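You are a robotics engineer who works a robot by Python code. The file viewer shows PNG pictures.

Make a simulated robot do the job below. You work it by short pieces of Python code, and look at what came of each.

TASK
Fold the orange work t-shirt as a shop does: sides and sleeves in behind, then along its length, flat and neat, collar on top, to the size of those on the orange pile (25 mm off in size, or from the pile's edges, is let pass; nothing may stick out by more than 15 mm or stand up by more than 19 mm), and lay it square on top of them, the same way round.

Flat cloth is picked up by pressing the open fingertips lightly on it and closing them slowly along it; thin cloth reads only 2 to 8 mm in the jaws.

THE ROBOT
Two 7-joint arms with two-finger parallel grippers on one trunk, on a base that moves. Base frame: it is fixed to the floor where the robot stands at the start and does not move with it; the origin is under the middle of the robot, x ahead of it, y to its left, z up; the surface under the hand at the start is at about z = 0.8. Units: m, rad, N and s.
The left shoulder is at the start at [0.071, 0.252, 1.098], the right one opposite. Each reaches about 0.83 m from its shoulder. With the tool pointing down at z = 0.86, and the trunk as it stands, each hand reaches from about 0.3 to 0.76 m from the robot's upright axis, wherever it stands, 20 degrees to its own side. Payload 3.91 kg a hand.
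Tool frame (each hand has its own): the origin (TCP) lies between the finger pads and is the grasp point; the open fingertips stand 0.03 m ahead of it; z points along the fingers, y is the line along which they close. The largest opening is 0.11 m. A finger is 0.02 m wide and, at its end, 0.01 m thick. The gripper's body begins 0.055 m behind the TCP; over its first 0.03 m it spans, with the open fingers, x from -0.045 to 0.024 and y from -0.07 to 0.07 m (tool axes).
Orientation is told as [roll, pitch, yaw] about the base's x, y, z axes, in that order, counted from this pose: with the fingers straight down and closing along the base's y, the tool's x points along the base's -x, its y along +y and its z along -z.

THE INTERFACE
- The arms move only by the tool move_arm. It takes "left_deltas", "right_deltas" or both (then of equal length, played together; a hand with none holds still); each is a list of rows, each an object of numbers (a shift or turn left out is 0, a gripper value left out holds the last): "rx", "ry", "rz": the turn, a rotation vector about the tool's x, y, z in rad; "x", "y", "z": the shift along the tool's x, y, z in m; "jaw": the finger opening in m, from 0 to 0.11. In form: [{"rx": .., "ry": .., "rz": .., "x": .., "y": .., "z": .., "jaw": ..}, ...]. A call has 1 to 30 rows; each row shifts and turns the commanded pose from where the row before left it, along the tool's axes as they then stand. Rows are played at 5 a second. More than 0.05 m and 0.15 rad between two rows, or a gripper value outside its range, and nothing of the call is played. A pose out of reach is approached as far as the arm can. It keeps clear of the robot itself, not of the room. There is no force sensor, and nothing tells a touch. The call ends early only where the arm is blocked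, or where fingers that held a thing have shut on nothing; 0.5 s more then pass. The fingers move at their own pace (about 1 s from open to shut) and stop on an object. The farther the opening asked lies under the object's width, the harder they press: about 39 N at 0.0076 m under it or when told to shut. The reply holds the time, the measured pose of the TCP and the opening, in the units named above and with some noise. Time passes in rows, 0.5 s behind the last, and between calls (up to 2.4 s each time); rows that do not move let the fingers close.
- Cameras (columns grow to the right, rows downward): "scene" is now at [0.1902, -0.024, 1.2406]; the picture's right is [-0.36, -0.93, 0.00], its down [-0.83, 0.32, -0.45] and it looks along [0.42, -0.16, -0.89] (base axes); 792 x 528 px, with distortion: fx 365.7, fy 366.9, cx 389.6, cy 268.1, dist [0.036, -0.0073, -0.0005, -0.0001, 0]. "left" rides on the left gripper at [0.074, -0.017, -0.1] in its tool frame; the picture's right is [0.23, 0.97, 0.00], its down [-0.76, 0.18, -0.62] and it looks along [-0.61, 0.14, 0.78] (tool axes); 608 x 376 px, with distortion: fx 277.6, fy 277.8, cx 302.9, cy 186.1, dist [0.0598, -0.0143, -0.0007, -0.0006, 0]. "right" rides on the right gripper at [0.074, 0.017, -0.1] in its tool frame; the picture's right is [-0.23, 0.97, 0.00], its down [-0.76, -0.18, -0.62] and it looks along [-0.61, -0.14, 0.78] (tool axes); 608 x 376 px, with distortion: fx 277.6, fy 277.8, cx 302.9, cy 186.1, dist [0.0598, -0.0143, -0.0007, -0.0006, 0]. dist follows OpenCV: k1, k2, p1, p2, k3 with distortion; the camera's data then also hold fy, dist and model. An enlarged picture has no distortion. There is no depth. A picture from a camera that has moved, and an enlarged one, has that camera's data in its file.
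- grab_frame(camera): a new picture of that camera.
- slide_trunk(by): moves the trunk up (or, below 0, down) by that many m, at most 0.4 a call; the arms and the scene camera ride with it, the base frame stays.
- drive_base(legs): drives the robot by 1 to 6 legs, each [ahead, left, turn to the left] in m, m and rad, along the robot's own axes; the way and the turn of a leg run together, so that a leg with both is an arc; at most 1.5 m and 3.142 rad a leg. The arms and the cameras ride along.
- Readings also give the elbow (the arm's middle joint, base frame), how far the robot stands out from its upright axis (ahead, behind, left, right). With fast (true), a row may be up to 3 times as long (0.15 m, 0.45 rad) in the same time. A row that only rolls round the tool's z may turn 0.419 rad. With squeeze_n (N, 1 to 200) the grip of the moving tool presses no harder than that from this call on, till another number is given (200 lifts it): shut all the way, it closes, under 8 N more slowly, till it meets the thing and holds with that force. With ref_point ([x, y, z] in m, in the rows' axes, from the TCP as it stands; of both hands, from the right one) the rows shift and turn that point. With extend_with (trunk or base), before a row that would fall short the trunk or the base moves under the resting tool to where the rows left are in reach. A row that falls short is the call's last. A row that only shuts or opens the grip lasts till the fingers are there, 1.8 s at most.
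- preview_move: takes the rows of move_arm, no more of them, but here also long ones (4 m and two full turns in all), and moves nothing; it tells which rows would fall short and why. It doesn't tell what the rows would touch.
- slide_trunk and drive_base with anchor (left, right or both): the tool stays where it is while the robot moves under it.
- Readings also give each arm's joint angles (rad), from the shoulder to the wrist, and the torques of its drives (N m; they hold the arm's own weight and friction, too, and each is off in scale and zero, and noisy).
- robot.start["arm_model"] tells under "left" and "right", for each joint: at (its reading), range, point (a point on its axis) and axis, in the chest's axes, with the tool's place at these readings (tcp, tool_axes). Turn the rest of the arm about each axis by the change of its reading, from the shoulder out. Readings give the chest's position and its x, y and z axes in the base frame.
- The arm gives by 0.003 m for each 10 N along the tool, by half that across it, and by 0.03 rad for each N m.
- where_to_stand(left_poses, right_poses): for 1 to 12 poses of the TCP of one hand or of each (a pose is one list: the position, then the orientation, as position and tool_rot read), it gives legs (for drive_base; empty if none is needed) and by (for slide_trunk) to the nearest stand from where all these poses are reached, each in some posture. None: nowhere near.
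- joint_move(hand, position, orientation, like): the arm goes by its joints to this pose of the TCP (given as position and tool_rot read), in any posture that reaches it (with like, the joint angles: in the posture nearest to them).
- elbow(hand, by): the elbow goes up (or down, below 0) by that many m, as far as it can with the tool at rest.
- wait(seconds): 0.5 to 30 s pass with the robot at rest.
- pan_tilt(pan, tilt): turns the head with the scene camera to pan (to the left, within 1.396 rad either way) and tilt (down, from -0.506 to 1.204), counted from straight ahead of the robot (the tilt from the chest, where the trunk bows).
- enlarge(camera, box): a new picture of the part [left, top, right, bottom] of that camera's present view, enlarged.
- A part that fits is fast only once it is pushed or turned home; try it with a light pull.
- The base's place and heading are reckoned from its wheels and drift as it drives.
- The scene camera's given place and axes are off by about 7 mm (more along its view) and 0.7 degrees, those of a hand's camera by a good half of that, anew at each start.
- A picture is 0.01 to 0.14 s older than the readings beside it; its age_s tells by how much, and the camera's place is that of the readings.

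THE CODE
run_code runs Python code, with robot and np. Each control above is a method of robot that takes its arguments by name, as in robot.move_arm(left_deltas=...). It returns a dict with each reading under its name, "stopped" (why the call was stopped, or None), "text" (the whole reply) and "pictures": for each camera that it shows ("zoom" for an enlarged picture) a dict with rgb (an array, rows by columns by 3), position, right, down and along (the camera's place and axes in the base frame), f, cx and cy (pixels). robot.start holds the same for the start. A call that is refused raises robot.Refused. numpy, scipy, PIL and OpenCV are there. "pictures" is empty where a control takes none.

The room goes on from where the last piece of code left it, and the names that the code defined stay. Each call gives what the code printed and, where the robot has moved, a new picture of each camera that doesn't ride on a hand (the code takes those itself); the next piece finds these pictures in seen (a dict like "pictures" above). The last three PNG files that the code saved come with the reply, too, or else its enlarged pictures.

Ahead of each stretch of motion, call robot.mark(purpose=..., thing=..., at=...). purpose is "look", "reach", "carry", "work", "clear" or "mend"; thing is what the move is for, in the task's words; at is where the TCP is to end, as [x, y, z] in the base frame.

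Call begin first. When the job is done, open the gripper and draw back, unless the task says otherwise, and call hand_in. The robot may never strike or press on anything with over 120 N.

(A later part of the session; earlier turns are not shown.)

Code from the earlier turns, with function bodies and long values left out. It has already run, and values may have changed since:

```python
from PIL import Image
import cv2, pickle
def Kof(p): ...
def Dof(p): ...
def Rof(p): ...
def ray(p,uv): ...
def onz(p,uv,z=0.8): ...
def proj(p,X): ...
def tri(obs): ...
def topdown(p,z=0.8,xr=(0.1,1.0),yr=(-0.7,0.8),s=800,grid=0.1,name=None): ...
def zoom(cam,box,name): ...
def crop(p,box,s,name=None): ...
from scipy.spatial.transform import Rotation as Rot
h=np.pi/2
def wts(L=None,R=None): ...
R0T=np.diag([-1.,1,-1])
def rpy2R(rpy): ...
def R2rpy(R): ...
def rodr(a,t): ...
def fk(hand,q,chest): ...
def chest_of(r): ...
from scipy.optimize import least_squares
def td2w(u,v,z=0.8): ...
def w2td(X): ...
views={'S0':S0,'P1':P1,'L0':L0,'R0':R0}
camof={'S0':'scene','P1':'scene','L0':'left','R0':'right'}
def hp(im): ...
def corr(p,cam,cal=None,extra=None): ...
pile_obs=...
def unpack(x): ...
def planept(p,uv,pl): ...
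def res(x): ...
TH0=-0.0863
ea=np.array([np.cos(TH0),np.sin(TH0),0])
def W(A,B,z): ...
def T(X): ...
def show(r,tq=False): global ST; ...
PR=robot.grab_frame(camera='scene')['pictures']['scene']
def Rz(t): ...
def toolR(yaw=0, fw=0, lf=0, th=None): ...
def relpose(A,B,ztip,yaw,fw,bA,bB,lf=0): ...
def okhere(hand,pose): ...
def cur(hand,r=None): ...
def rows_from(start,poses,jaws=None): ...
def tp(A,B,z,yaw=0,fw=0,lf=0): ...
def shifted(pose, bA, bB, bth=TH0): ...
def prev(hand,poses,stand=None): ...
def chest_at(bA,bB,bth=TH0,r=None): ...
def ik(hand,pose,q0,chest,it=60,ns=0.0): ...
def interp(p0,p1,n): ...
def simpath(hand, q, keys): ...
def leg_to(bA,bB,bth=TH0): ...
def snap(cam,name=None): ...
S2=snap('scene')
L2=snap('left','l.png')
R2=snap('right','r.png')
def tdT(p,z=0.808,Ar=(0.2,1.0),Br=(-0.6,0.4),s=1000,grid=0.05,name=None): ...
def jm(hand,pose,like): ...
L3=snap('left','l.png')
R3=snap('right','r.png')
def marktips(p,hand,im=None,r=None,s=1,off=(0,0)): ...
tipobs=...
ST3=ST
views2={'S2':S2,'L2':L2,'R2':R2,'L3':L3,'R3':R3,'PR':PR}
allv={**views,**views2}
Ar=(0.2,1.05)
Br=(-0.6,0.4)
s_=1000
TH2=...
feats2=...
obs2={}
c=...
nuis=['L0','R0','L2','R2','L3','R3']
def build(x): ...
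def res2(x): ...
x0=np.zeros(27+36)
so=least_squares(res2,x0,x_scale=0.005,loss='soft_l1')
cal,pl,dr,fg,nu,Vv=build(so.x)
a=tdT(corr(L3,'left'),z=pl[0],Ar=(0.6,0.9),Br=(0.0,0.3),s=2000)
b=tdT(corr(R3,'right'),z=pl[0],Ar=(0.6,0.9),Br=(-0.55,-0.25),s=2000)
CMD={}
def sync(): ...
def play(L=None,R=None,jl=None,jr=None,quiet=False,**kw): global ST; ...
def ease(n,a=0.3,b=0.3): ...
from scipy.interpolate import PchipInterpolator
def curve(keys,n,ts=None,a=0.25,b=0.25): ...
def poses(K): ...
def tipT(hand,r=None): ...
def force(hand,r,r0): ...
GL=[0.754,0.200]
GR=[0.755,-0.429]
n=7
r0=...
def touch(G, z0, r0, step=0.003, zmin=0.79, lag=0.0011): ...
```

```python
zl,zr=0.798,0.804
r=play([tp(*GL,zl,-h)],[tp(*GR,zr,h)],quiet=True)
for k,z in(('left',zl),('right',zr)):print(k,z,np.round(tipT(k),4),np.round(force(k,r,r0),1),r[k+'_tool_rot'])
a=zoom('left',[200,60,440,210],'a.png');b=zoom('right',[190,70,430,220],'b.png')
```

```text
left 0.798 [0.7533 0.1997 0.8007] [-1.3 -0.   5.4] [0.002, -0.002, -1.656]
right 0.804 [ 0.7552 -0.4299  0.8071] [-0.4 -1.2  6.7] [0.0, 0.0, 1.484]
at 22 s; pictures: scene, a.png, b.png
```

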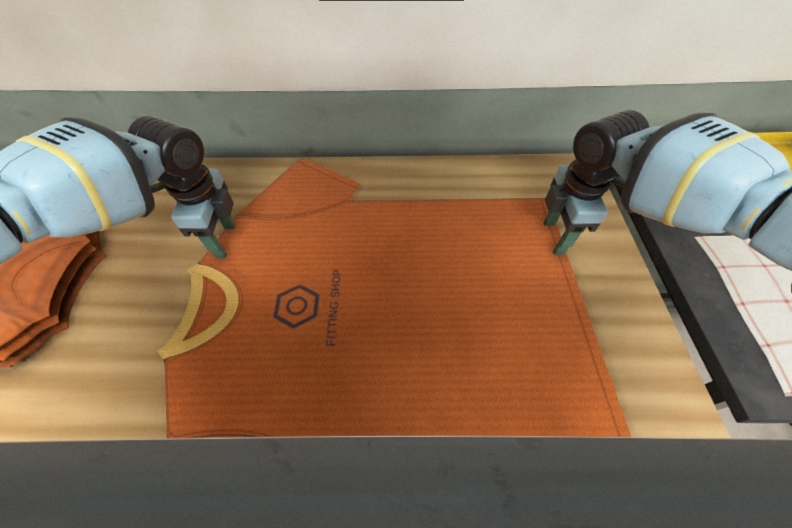

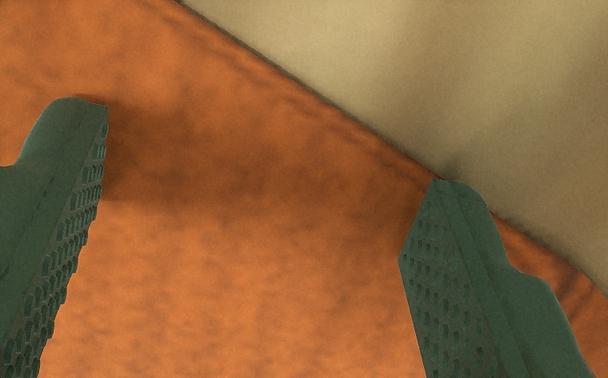

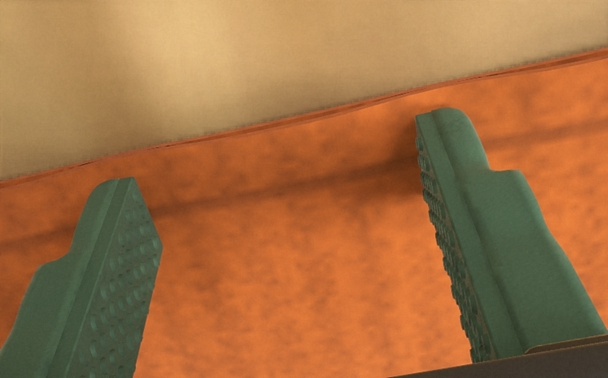

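```python
def closeslow(hands,w0,step=0.005):
    js=list(np.arange(w0-step,0.0149,-step))+[0.0,0.0]
    kw={k+'_deltas':[{'jaw':float(j)} for j in js] for k in hands}
    r=robot.move_arm(**kw);show(r);return r
r=closeslow(['left','right'],0.06)
a=zoom('left',[180,40,440,210],'a.png');b=zoom('right',[170,50,430,220],'b.png')
```

```text
t 31.2 stopped None base [0.1523, -0.1254, -0.089] chest [0.172, -0.1291, 1.2122] [0.9437, -0.0864, -0.3192]
  left ABz [0.7537 0.1998 0.8308] rot [0.0, -0.004, -1.658] w 0.0047 q [1.543, 0.611, -1.513, 1.045, 1.395, -1.3, -1.117] 
  right ABz [ 0.7553 -0.4287  0.8372] rot [0.0, 0.0, 1.482] w 0.0057 q [1.541, 0.595, -1.48, 1.031, 1.375, -1.326, -1.127]
at 31 s; pictures: scene, a.png, b.png
```

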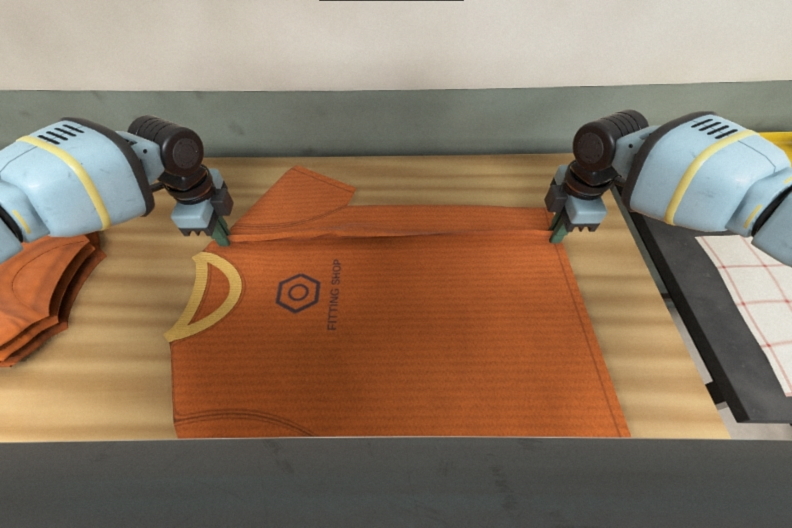

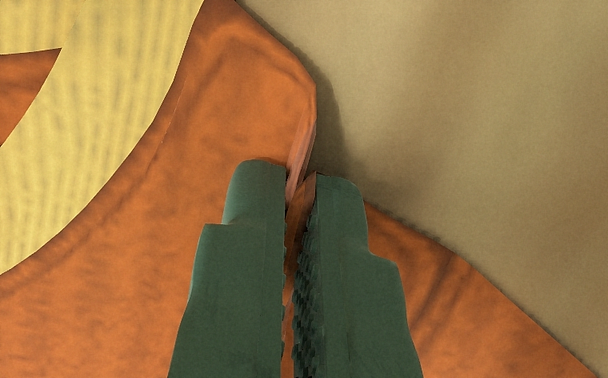

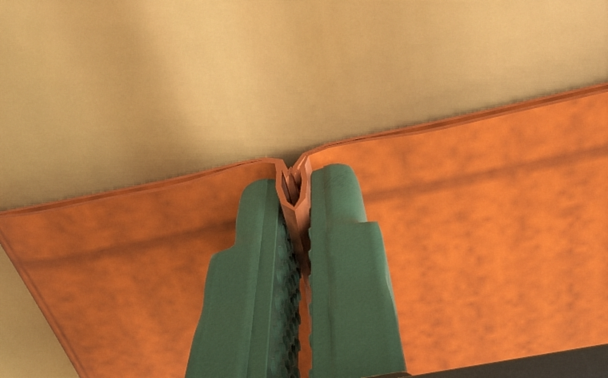

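```python
robot.mark(purpose="work",thing="orange work t-shirt: turn it face down with its far side folded in",at=list(tp(0.36,0.2,0.82,-h,0.5)[0]))
n=12
KL=curve([[*GL,zl,-h,0],[0.756,0.202,0.86,-h,0.05],[0.79,0.203,1.08,-h,0.45]],n,a=0.4,b=0.2)
KR=curve([[*GR,zr,h,0],[0.757,-0.431,0.866,h,0.05],[0.791,-0.432,1.086,h,0.45]],n,a=0.4,b=0.2)
r=play(poses(KL),poses(KR))
S5=snap('scene');L5=snap('left','l.png');R5=snap('right','r.png')
```

```text
t 34.0 stopped None base [0.1523, -0.1254, -0.089] chest [0.1726, -0.1291, 1.2127] [0.9439, -0.0864, -0.3186]
  left ABz [0.7771 0.2023 1.1075] rot [0.447, 0.004, -1.656] w 0.0047 q [1.902, 0.859, -1.365, 1.543, 1.286, -1.435, -0.892] 
  right ABz [ 0.7778 -0.4319  1.1131] rot [-0.449, 0.002, 1.486] w 0.0057 q [1.894, 0.84, -1.333, 1.522, 1.281, -1.452, -0.913]
at 34 s; pictures: scene, l.png, r.png
```

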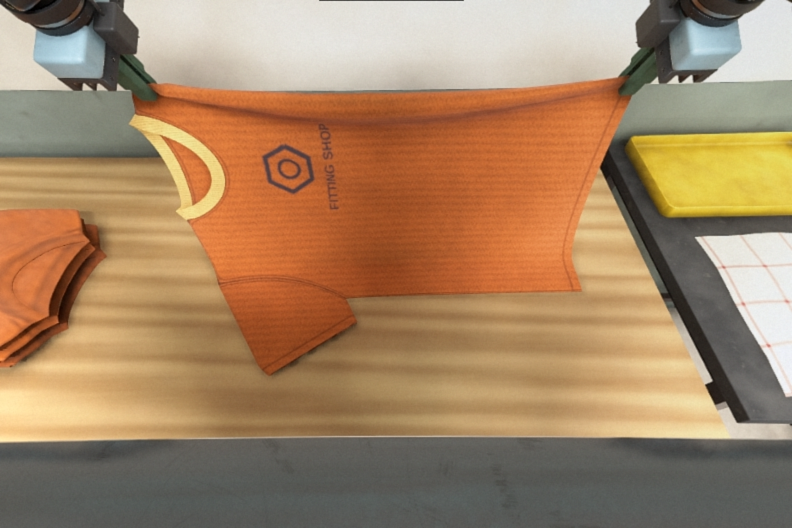

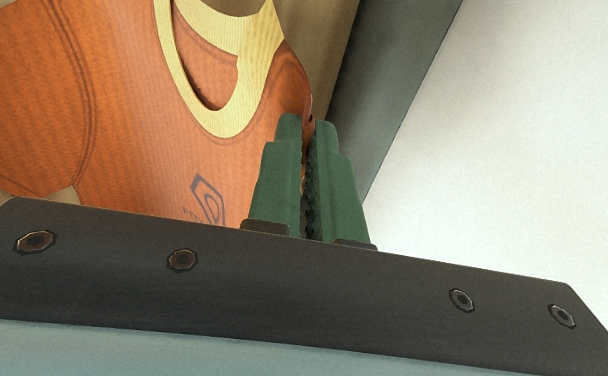

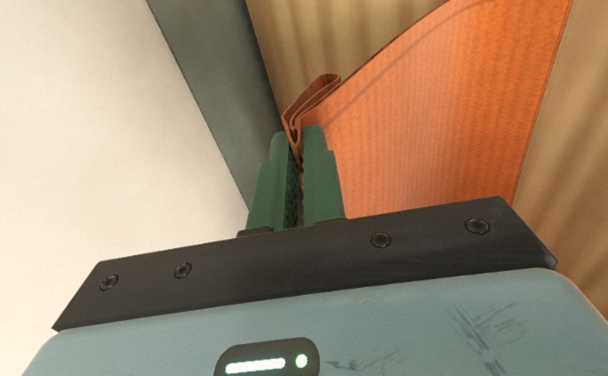

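```python
n=10
KL=curve([[0.79,0.203,1.08,-h,0.45],[0.83,0.207,1.22,-h,0.72],[0.885,0.208,1.345,-h,1.0]],n,a=0.25,b=0.4)
KR=curve([[0.791,-0.432,1.086,h,0.45],[0.831,-0.436,1.226,h,0.72],[0.886,-0.437,1.351,h,1.0]],n,a=0.25,b=0.4)
r=play(poses(KL),poses(KR))
print(r['left_joint torques'],r['right_joint torques'])
S6=snap('scene');L6=snap('left','l.png');R6=snap('right','r.png')
```

```text
t 37.4 stopped None base [0.1523, -0.1254, -0.089] chest [0.1729, -0.1292, 1.2129] [0.9439, -0.0864, -0.3187]
  left ABz [0.8609 0.2065 1.3618] rot [1.0, 0.0, -1.66] w 0.0047 q [2.204, 0.672, -1.253, 1.185, 1.121, -1.253, -1.07] 
  right ABz [ 0.8609 -0.4364  1.3676] rot [-1.0, -0.002, 1.485] w 0.0057 q [2.197, 0.646, -1.22, 1.15, 1.112, -1.264, -1.096] 
[21.5, -0.43, 3.98, -0.25, -0.8, 0.86, 0.19] [25.19, -1.71, 5.71, -0.05, -0.55, 0.85, -0.06]
at 38 s; pictures: scene, l.png, r.png
```

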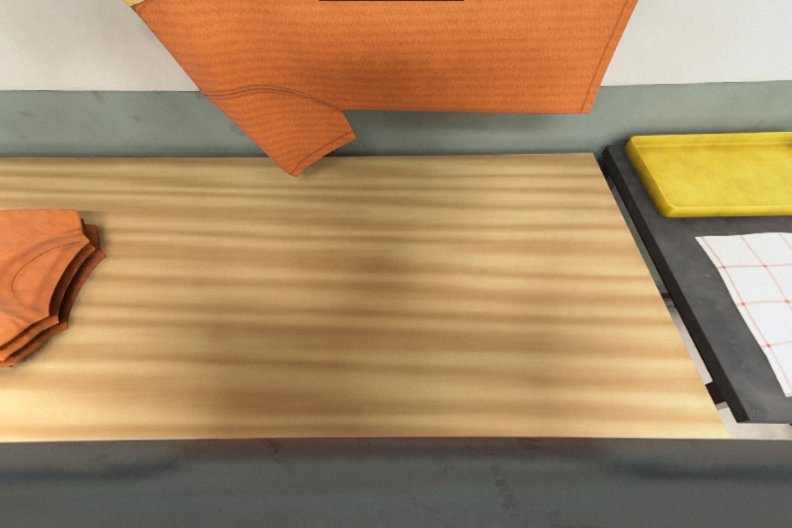

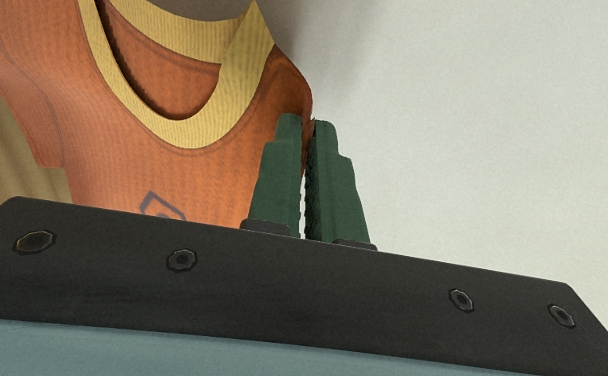

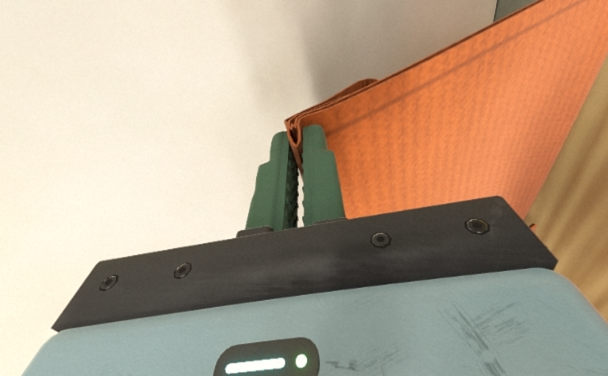

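```python
def onA(p,uv,A):
    d=ray(p,uv);o=np.array(p['position']);return T(o+d*(A-o@ea)/(d@ea))
print('sleeve tip',onA(corr(S6,'scene'),(297,176),0.89))
def both(keys,n,BL,BR,dzR=0.006,a=0.25,b=0.25):
    KL=curve([[k[0],BL[i],k[1],-h,k[2]] for i,k in enumerate(keys)],n,a=a,b=b)
    ts=None
    KR=KL.copy();KR[:,0]+=0.001;KR[:,1]=np.interp(KL[:,1],sorted([BL[0],BL[-1]+1e-9]),[BR[0],BR[-1]] if BL[0]<BL[-1]+1e-9 else [BR[-1],BR[0]]);KR[:,2]+=dzR;KR[:,3]=h
    return poses(KL),poses(KR)
keys=[(0.885,1.345,1.0),(0.858,1.29,0.95),(0.775,1.215,0.85),(0.675,1.13,0.75)]
PL,PRr=both(keys,14,[0.208]*4,[-0.437]*4)
r=play(PL,PRr)
S7=snap('scene','a.png')
r=robot.drive_base(legs=[leg_to(0.0,-0.11)],anchor='both');show(r)
L7=snap('left','l.png');R7=snap('right','r.png')
```

```text
sleeve tip [0.89       0.07627635 0.8424898 ]
t 42.5 stopped None base [0.1523, -0.1254, -0.089] chest [0.1734, -0.129, 1.2113] [0.9426, -0.0863, -0.3227]
  left ABz [0.6544 0.207  1.1521] rot [0.752, 0.002, -1.658] w 0.0047 q [1.929, 1.241, -1.307, 2.222, 1.127, -1.379, -0.576] 
  right ABz [ 0.6551 -0.4369  1.1581] rot [-0.754, -0.002, 1.485] w 0.0057 q [1.895, 1.225, -1.25, 2.203, 1.138, -1.393, -0.599] 
t 46.6 stopped None base [-0.0089, -0.1142, -0.09] chest [0.0098, -0.1115, 1.2128] [0.9443, -0.0848, -0.318]
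  left ABz [0.6534 0.2075 1.1524] rot [0.75, 0.0, -1.656] w 0.0047 q [1.909, 0.869, -1.337, 1.566, 1.094, -1.236, -0.845] 
  right ABz [ 0.654  -0.4356  1.1582] rot [-0.749, 0.001, 1.482] w 0.0057 q [1.909, 0.866, -1.319, 1.543, 1.103, -1.244, -0.876]
at 47 s; pictures: scene, a.png, l.png, r.png
```

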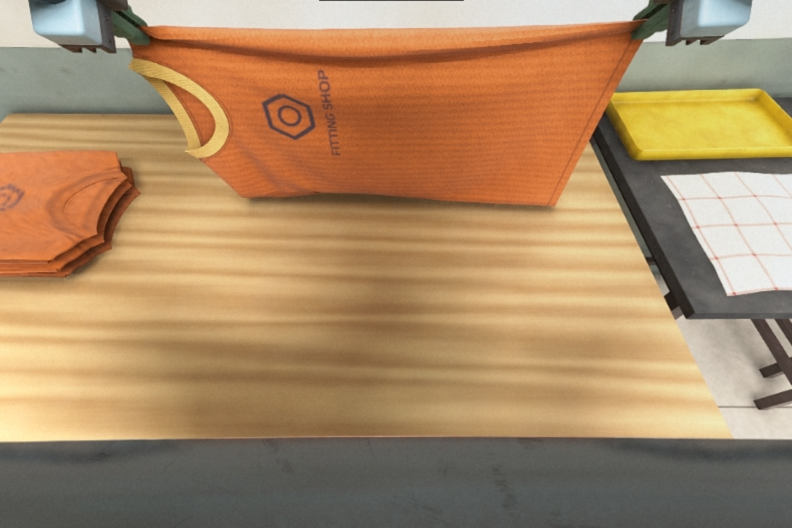

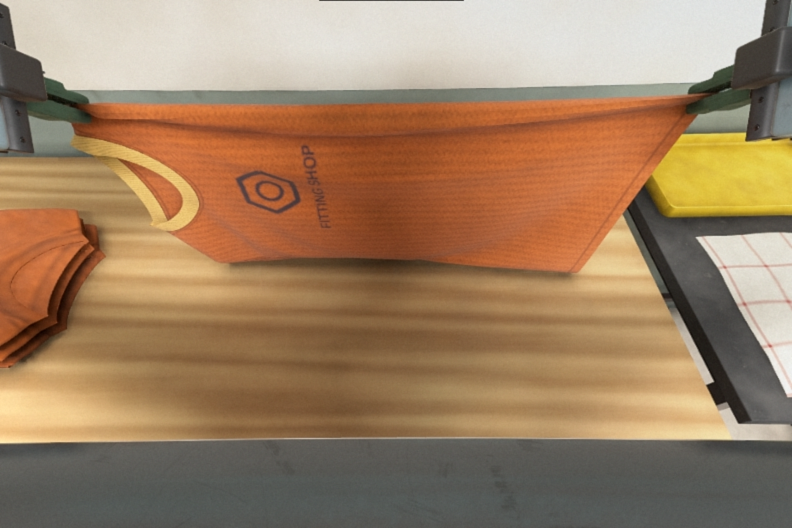

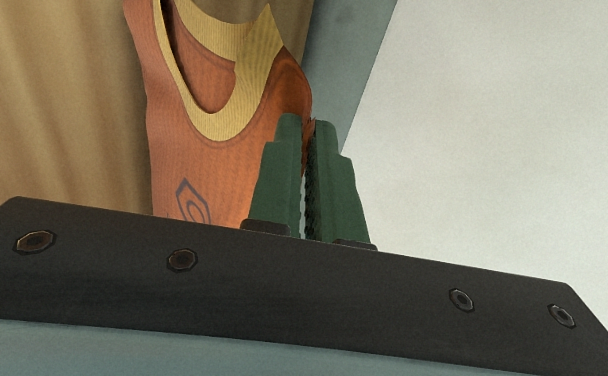

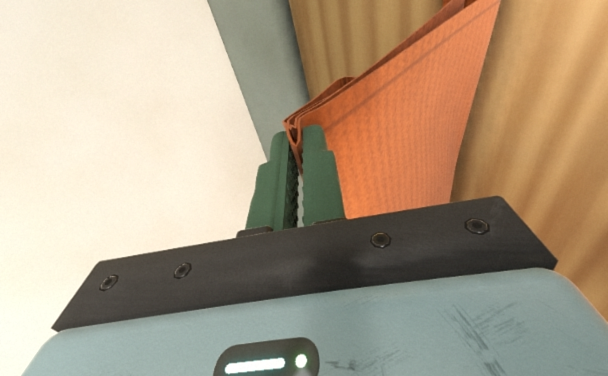

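```python
sync()
keys=[(0.674,1.13,0.75),(0.555,1.045,0.72),(0.46,0.955,0.68),(0.395,0.872,0.66),(0.362,0.815,0.65)]
PL,PRr=both(keys,18,[0.2075,0.2075,0.2075,0.207,0.205],[-0.436,-0.434],b=0.4)
print(prev('left',PL[::2]+[PL[-1],tp(0.345,0.215,0.85,-h,0.45),tp(0.40,0.2,0.95,-h,0.1)]));print(prev('right',PRr[::2]+[PRr[-1],tp(0.345,-0.445,0.856,h,0.45),tp(0.40,-0.44,0.95,h,0.1)]))
r=play(PL,PRr)
S8=snap('scene');L8=snap('left','l.png');R8=snap('right','r.png')
tdT(corr(S8,'scene'),z=0.807,name='a.png')
```

```text
every row is in reach
every row is in reach
t 51.3 stopped None base [-0.0087, -0.1142, -0.09] chest [0.0098, -0.1116, 1.2137] [0.9449, -0.0849, -0.3162]
  left ABz [0.3444 0.204  0.839 ] rot [0.651, 0.001, -1.658] w 0.0047 q [1.134, 1.321, -1.674, 2.377, 0.07, -1.058, -0.007] 
  right ABz [ 0.3447 -0.4344  0.8445] rot [-0.655, -0.001, 1.48] w 0.0057 q [1.133, 1.353, -1.655, 2.381, 0.087, -1.026, -0.026]
at 51 s; pictures: scene, l.png, r.png, a.png
```

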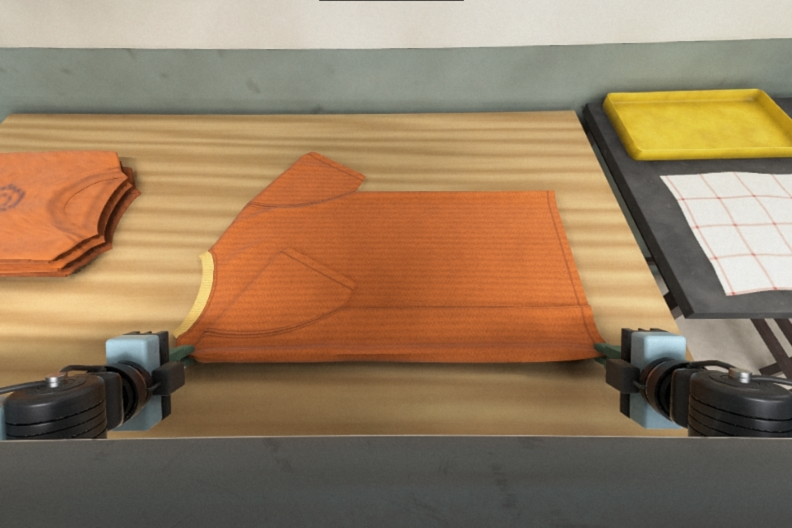

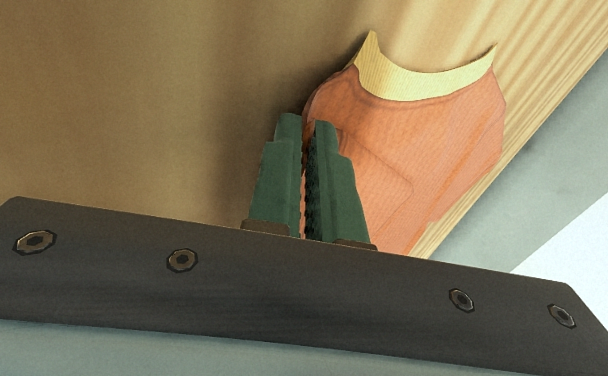

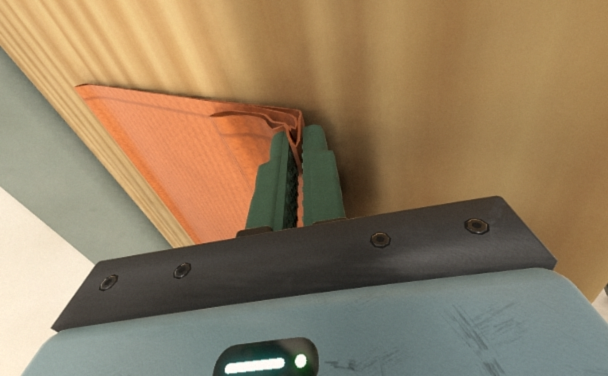

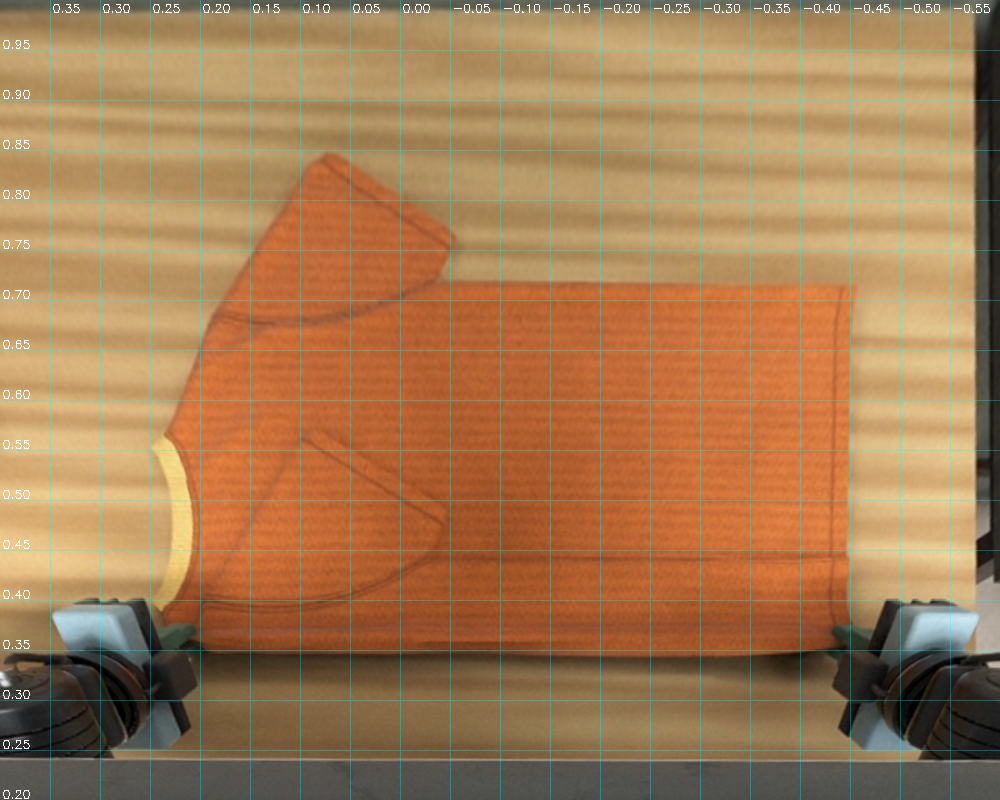

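```python
robot.mark(purpose="clear",thing="orange work t-shirt, first side fold",at=list(tp(0.42,0.22,0.95,-h,0.0)[0]))
KL=np.vstack([[[0.361,0.204,0.816,-h,0.65,0]]*2,curve([[0.361,0.204,0.816,-h,0.65],[0.338,0.21,0.836,-h,0.58],[0.335,0.225,0.875,-h,0.35],[0.42,0.225,0.95,-h,0.0]],11,a=0.5)])
KR=KL.copy();KR[:,0]+=0.001;KR[:,1]=-0.433-(KL[:,1]-0.204);KR[:,2]+=0.006;KR[:,3]=h
print(prev('left',poses(KL)),prev('right',poses(KR)))
j=[0.024]*8+[0.03,0.035,0.04,0.04,0.04]
r=play(poses(KL),poses(KR),j,j)
S9=snap('scene');L9=snap('left','l.png');R9=snap('right','r.png')
tdT(corr(S9,'scene'),z=0.807,Ar=(0.28,0.9),Br=(-0.5,0.3),s=1400,name='a.png')
```

```text
every row is in reach every row is in reach
t 54.4 stopped None base [-0.0087, -0.1142, -0.09] chest [0.011, -0.1116, 1.2119] [0.9432, -0.0847, -0.3212]
  left ABz [0.4207 0.2249 0.9795] rot [-0.003, -0.002, -1.656] w 0.0398 q [1.682, 1.169, -1.426, 2.021, 1.477, -1.56, -0.721] 
  right ABz [ 0.4219 -0.4537  0.9859] rot [0.004, 0.003, 1.487] w 0.0395 q [1.676, 1.171, -1.395, 2.005, 1.48, -1.585, -0.75]
at 54 s; pictures: scene, l.png, r.png, a.png
```

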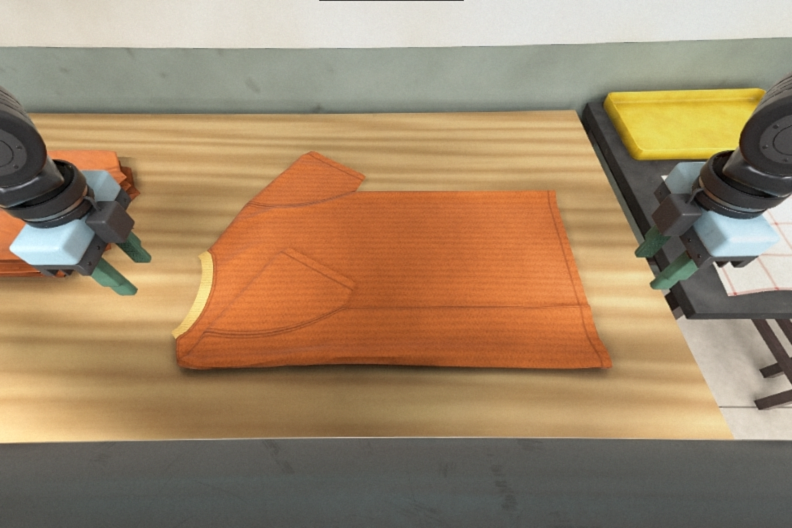

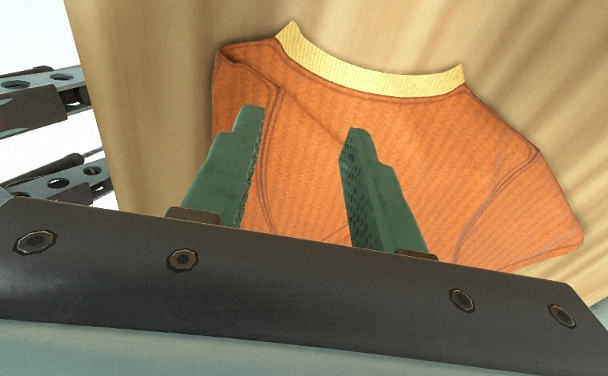

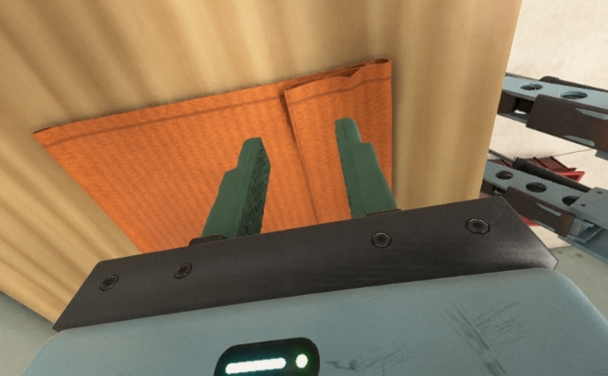

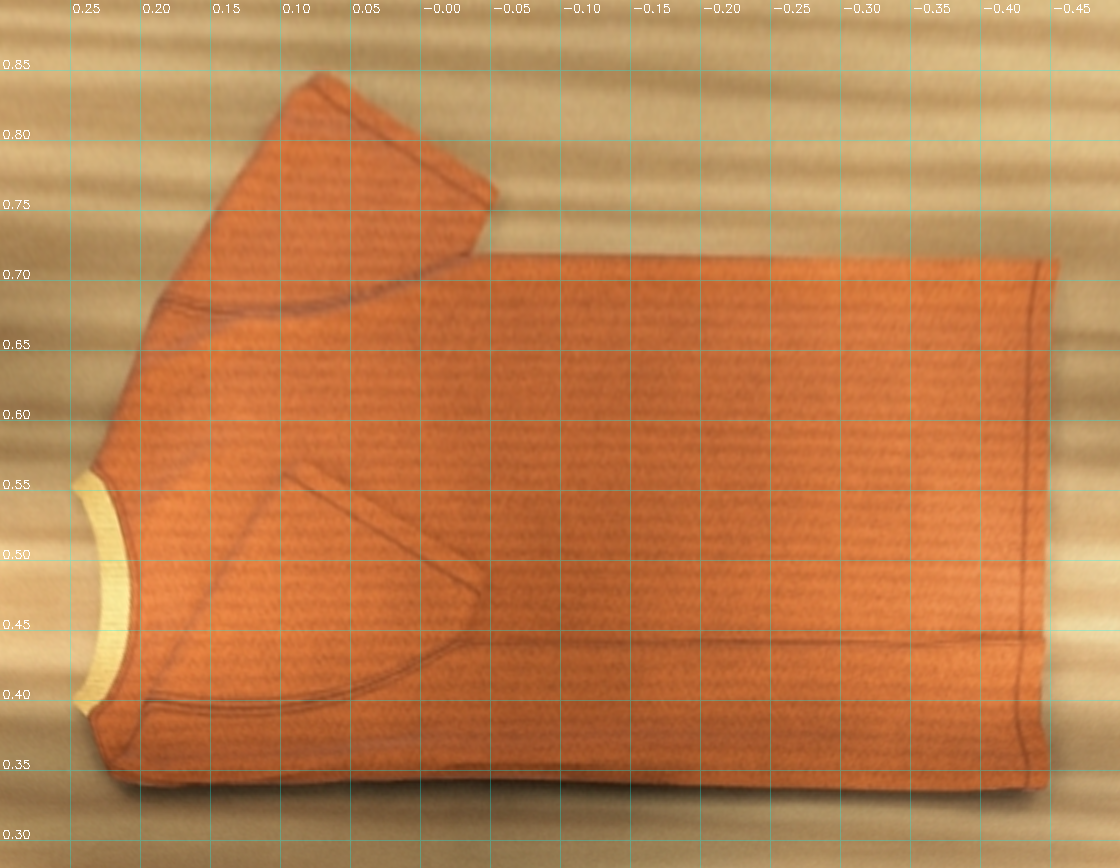

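```python
a=zoom('scene',[160,230,430,400],'a.png');b=zoom('right',[260,30,420,130],'b.png');c=zoom('left',[190,10,350,110],'c.png')
```

```text
at 54 s; pictures: a.png, b.png, c.png
```

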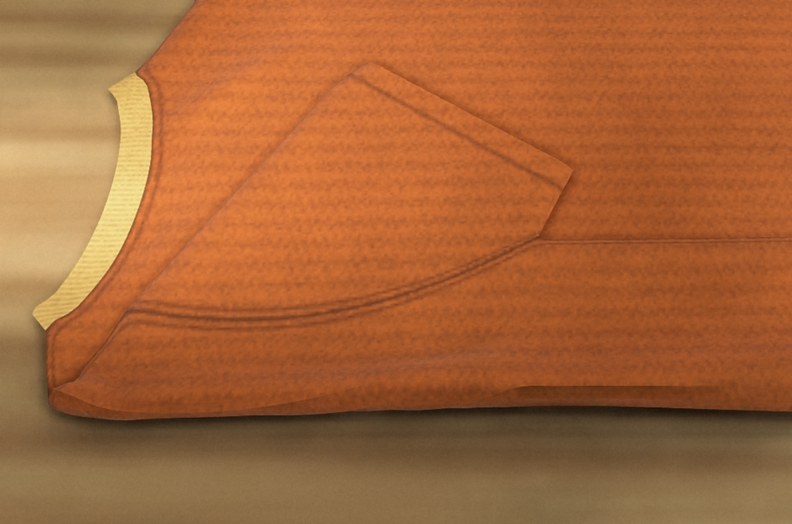

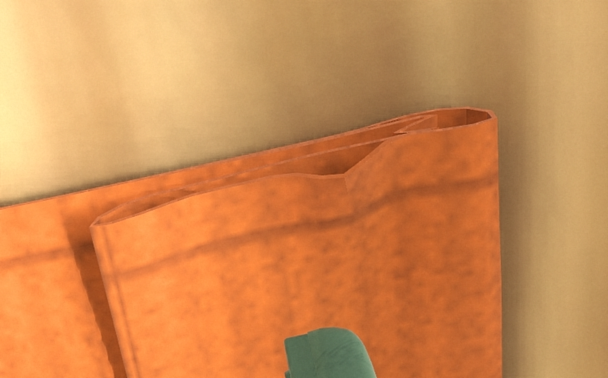

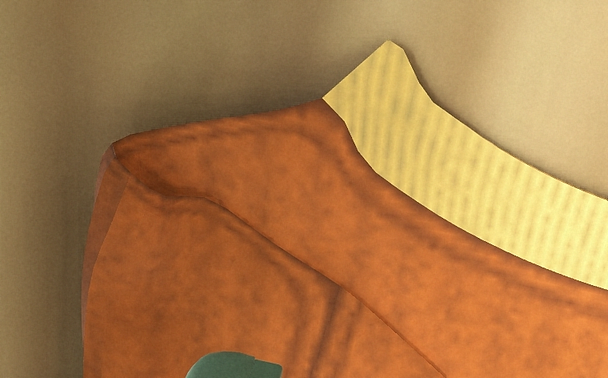

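```python
robot.mark(purpose="reach",thing="orange work t-shirt, far sleeve tip and hem corner",at=list(tp(0.825,0.06,0.803,-h)[0]))
r=robot.drive_base(legs=[leg_to(0.195,-0.19)]);show(r);sync()
def key(hand):
    R=CMD[hand][1];t=T(CMD[hand][0]+0.03*R[:,2]);M=Rz(TH0).T@R@R0T
    lf,mfw,yaw=Rot.from_matrix(M).as_euler('XYZ');return [t[0],t[1],t[2],yaw,-mfw,lf]
n=9
KL=curve([key('left'),[0.77,0.08,0.90,-h,0,0],[0.823,0.06,0.835,-h,0,0]],n,b=0.5)
KR=curve([key('right'),[0.68,-0.46,0.90,h,0,0],[0.697,-0.437,0.84,h,0,0]],n,b=0.5)
print(prev('left',poses(KL)+[tp(0.83,0.06,0.798,-h)]),prev('right',poses(KR)+[tp(0.70,-0.437,0.8,h)]))
r0=play(poses(KL),poses(KR),0.034,0.034)
S10=snap('scene');L10=snap('left','l.png');R10=snap('right','r.png')
a=tdT(corr(L10,'left'),z=0.804,Ar=(0.74,0.9),Br=(-0.03,0.13),s=3600,grid=0.02);b=tdT(corr(R10,'right'),z=0.810,Ar=(0.62,0.78),Br=(-0.50,-0.34),s=3600,grid=0.02)
Image.fromarray(np.hstack([a[:570],b[:570]])).save('a.png')
```

```text
t 56.3 stopped None base [0.177, -0.2015, -0.084] chest [0.2001, -0.2031, 1.2119] [0.9433, -0.0811, -0.3218]
  left ABz [0.6155 0.1515 0.9794] rot [-0.002, 0.0, -1.653] w 0.0398 q [1.682, 1.171, -1.426, 2.023, 1.475, -1.559, -0.719] 
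  right ABz [ 0.619  -0.5274  0.9854] rot [0.004, 0.003, 1.49] w 0.0395 q [1.676, 1.173, -1.395, 2.007, 1.478, -1.583, -0.75] 
every row is in reach every row is in reach
t 58.5 stopped None base [0.1774, -0.2017, -0.084] chest [0.2003, -0.203, 1.2112] [0.9429, -0.0811, -0.3231]
  left ABz [0.8233 0.0595 0.8655] rot [-0.002, -0.002, -1.658] w 0.0338 q [1.607, 0.4, -1.461, 0.862, 1.37, -1.393, -1.105] 
  right ABz [ 0.697  -0.4366  0.8706] rot [-0.001, 0.002, 1.489] w 0.0335 q [1.543, 0.775, -1.494, 1.63, 1.304, -1.414, -0.707]
at 59 s; pictures: scene, l.png, r.png, a.png
```

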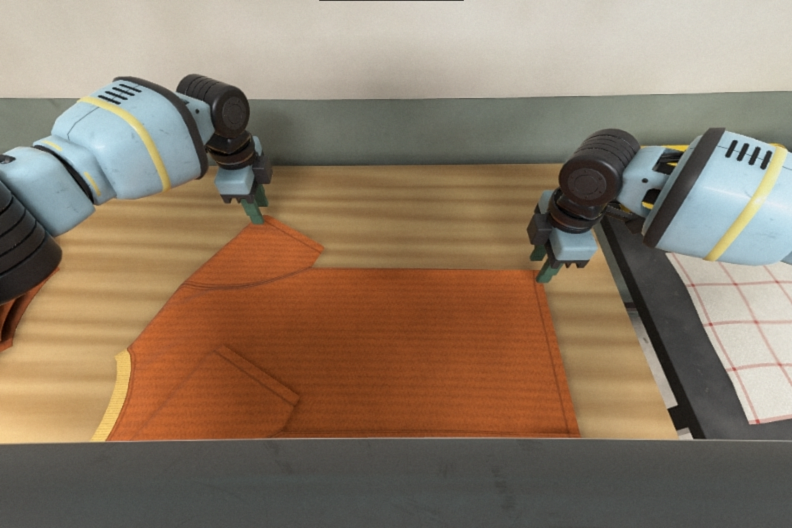

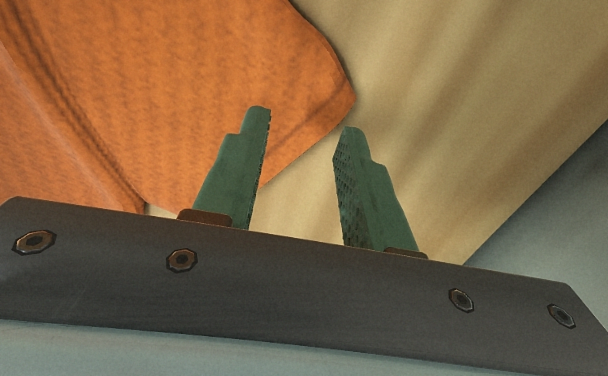

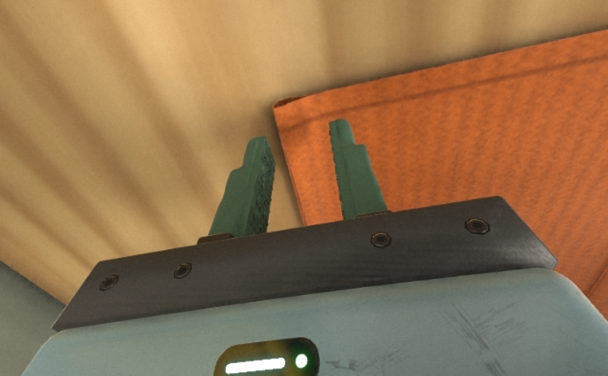

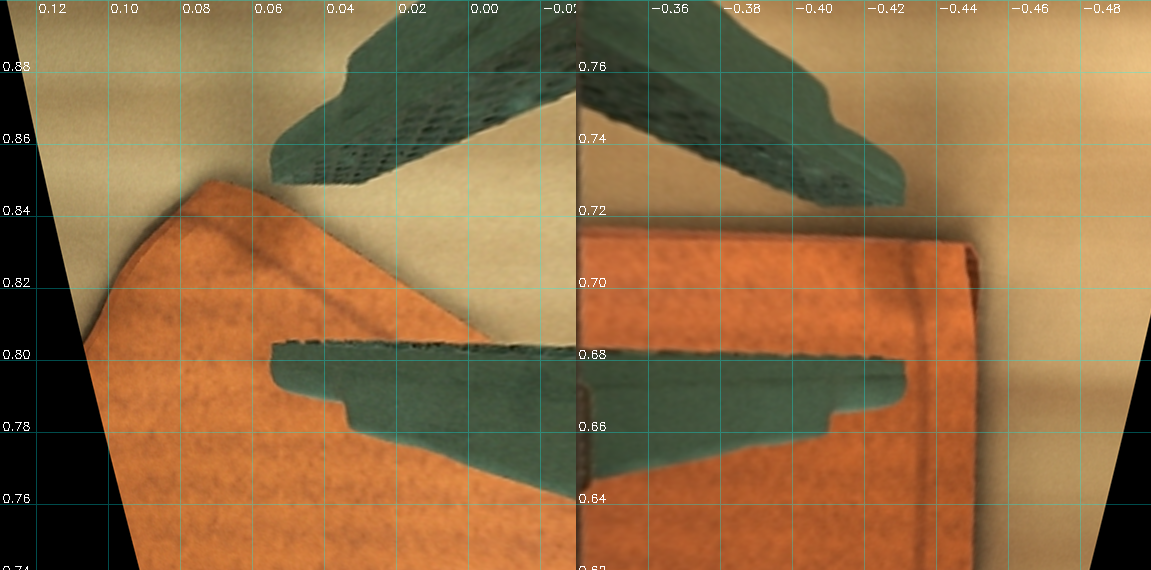

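```python
GL=[0.824,0.066];GR=[0.689,-0.437]
n=4
r0=play(poses(curve([key('left'),[*GL,0.82,-h],[*GL,0.803,-h]],n,a=0,b=0.6)),poses(curve([key('right'),[*GR,0.826,h],[*GR,0.809,h]],n,a=0,b=0.6)))
zt=touch({'left':GL+[-h],'right':GR+[h]},{'left':0.803,'right':0.809},r0,step=0.004,lag=0.0015)
a=zoom('left',[200,60,440,210],'a.png');b=zoom('right',[190,70,430,220],'b.png')
```

```text
t 59.7 stopped None base [0.1774, -0.2017, -0.084] chest [0.2001, -0.2029, 1.2113] [0.9429, -0.0811, -0.323]
  left ABz [0.8231 0.0657 0.8336] rot [-0.002, -0.002, -1.657] w 0.0338 q [1.559, 0.367, -1.457, 0.775, 1.354, -1.339, -1.155] 
  right ABz [ 0.689  -0.4366  0.84  ] rot [-0.001, 0.002, 1.489] w 0.0335 q [1.489, 0.77, -1.51, 1.62, 1.258, -1.363, -0.7] 
left 0.799 at [0.8232 0.0658 0.8004] lag 0.0008 F [-1.7  0.4  4.3]
right 0.805 at [ 0.6888 -0.4367  0.8072] lag 0.0012 F [ 0.  -0.1  3.1]
left 0.795 at [0.8231 0.0658 0.7999] lag 0.0043 F [0.4 0.2 8.4]
right 0.801 at [ 0.6889 -0.4367  0.8067] lag 0.0047 F [-0.8 -1.1 10.6]
at 61 s; pictures: scene, a.png, b.png
```

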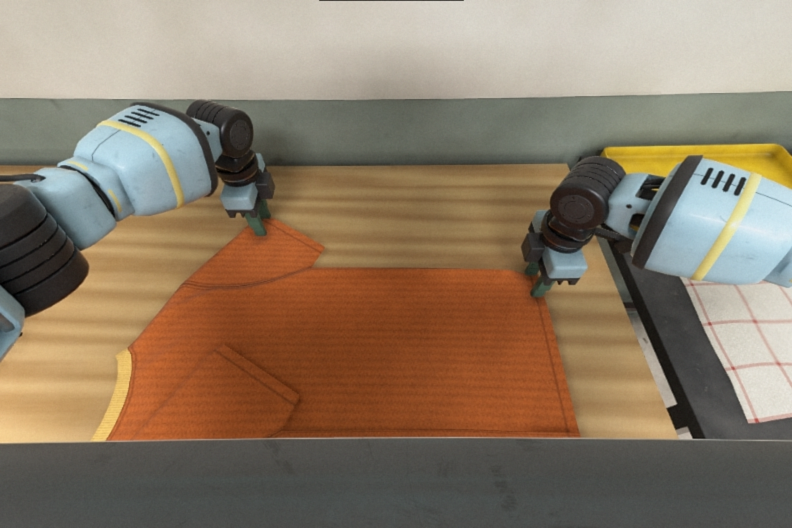

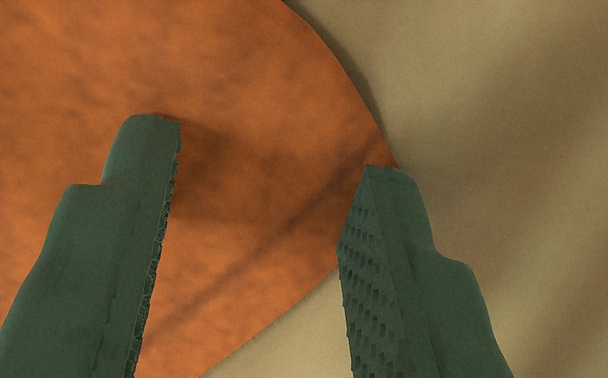

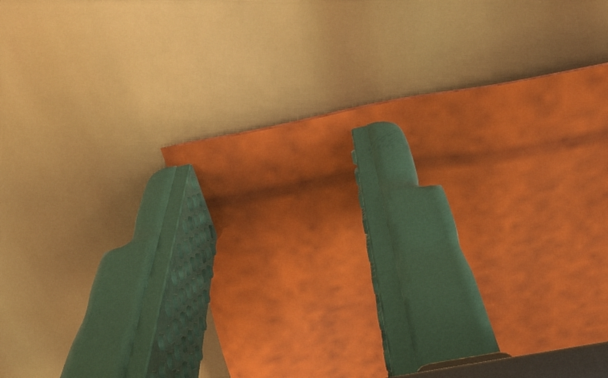

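```python
zl,zr=0.7972,0.804
js=[0.029,0.024,0.019,0.014,0.0,0.0,0.0]
sh=[0.0025,0.005,0.0075,0.010,0.0125,0.014,0.014]
r=play([tp(GL[0]-s,GL[1],zl,-h) for s in sh],[tp(GR[0]-s,GR[1],zr,h) for s in sh],js,js)
a=zoom('left',[200,60,440,210],'a.png');b=zoom('right',[190,70,430,220],'b.png')
S11=snap('scene');tdT(corr(S11,'scene'),z=0.807,Ar=(0.4,0.9),Br=(-0.5,0.3),s=1400,name='c.png')
```

```text
t 62.5 stopped None base [0.1774, -0.2017, -0.084] chest [0.1993, -0.2027, 1.2115] [0.9434, -0.0812, -0.3214]
  left ABz [0.8108 0.0656 0.8306] rot [0.005, 0.0, -1.656] w 0.0022 q [1.56, 0.422, -1.504, 0.89, 1.37, -1.316, -1.087] 
  right ABz [ 0.6764 -0.4366  0.8372] rot [-0.004, -0.002, 1.485] w 0.0018 q [1.471, 0.794, -1.51, 1.667, 1.244, -1.354, -0.674]
at 63 s; pictures: scene, a.png, b.png, c.png
```

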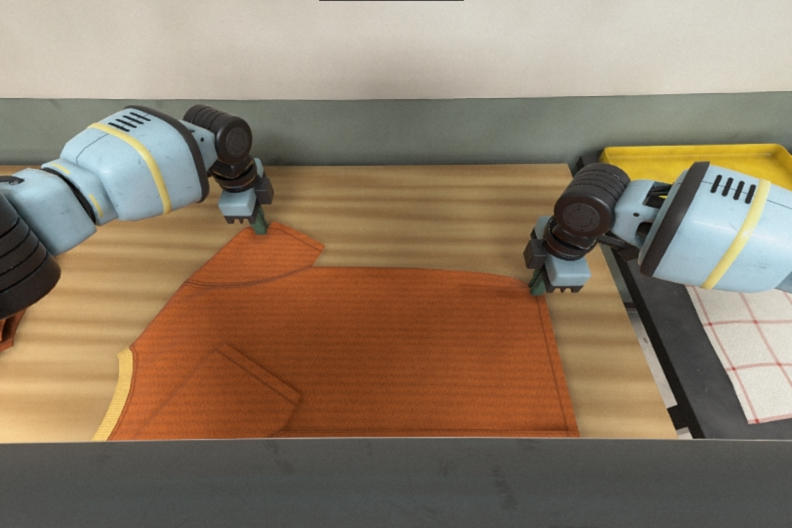

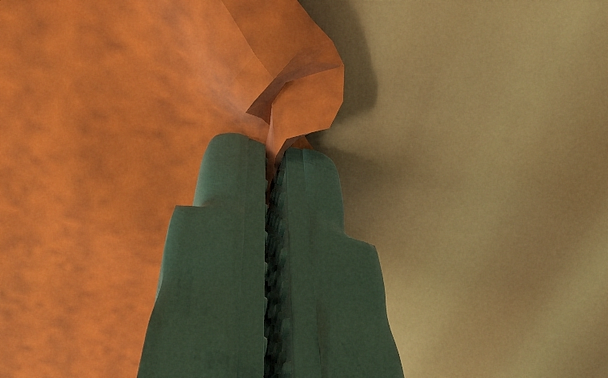

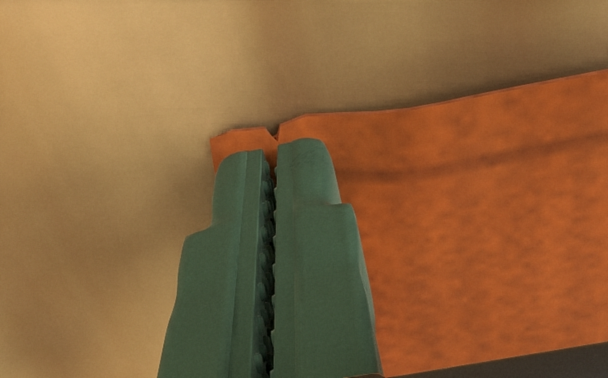

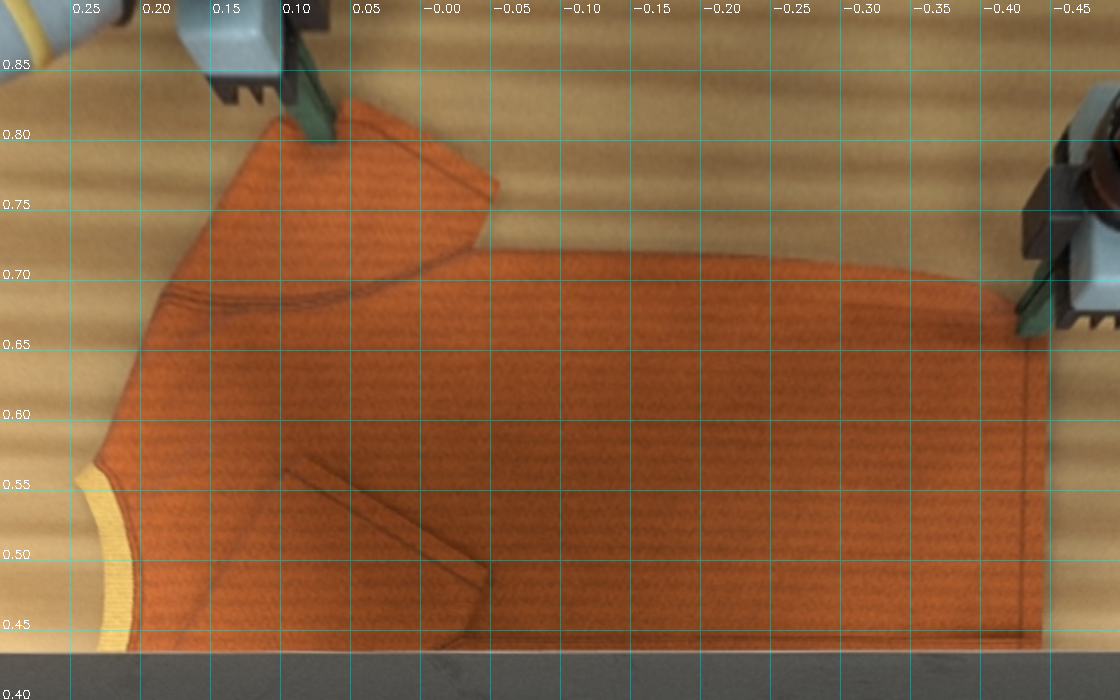

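```python
robot.mark(purpose="work",thing="orange work t-shirt: fold the second side and sleeve in",at=list(tp(0.425,0.066,0.82,-h,0.5)[0]))
def arcs(t):
    L=[0.617+0.193*np.cos(t),0.066,0.799+0.172*np.sin(t)+0.021*t/np.pi,-h,0.5*t/np.pi,0]
    R=[0.612+0.063*np.cos(t),-0.437,0.806+0.06*np.sin(t)+0.013*t/np.pi,h,0.5*t/np.pi,0]
    return L,R
ts=ease(11)*np.pi/2
r=play([tp(*arcs(t)[0]) for t in ts],[tp(*arcs(t)[1]) for t in ts])
L12=snap('left','l.png');R12=snap('right','r.png');b=zoom('right',[190,30,470,220],'b.png')
```

```text
t 65.3 stopped None base [0.1774, -0.2017, -0.084] chest [0.1995, -0.2024, 1.2121] [0.9439, -0.0812, -0.3202]
  left ABz [0.6086 0.0668 1.0118] rot [0.253, -0.004, -1.656] w 0.002 q [1.73, 1.056, -1.415, 2.267, 1.279, -1.536, -0.372] 
  right ABz [ 0.6046 -0.4369  0.9024] rot [-0.248, 0.0, 1.483] w 0.0015 q [1.494, 1.035, -1.513, 2.201, 1.0, -1.37, -0.354]
at 66 s; pictures: scene, l.png, r.png, b.png
```

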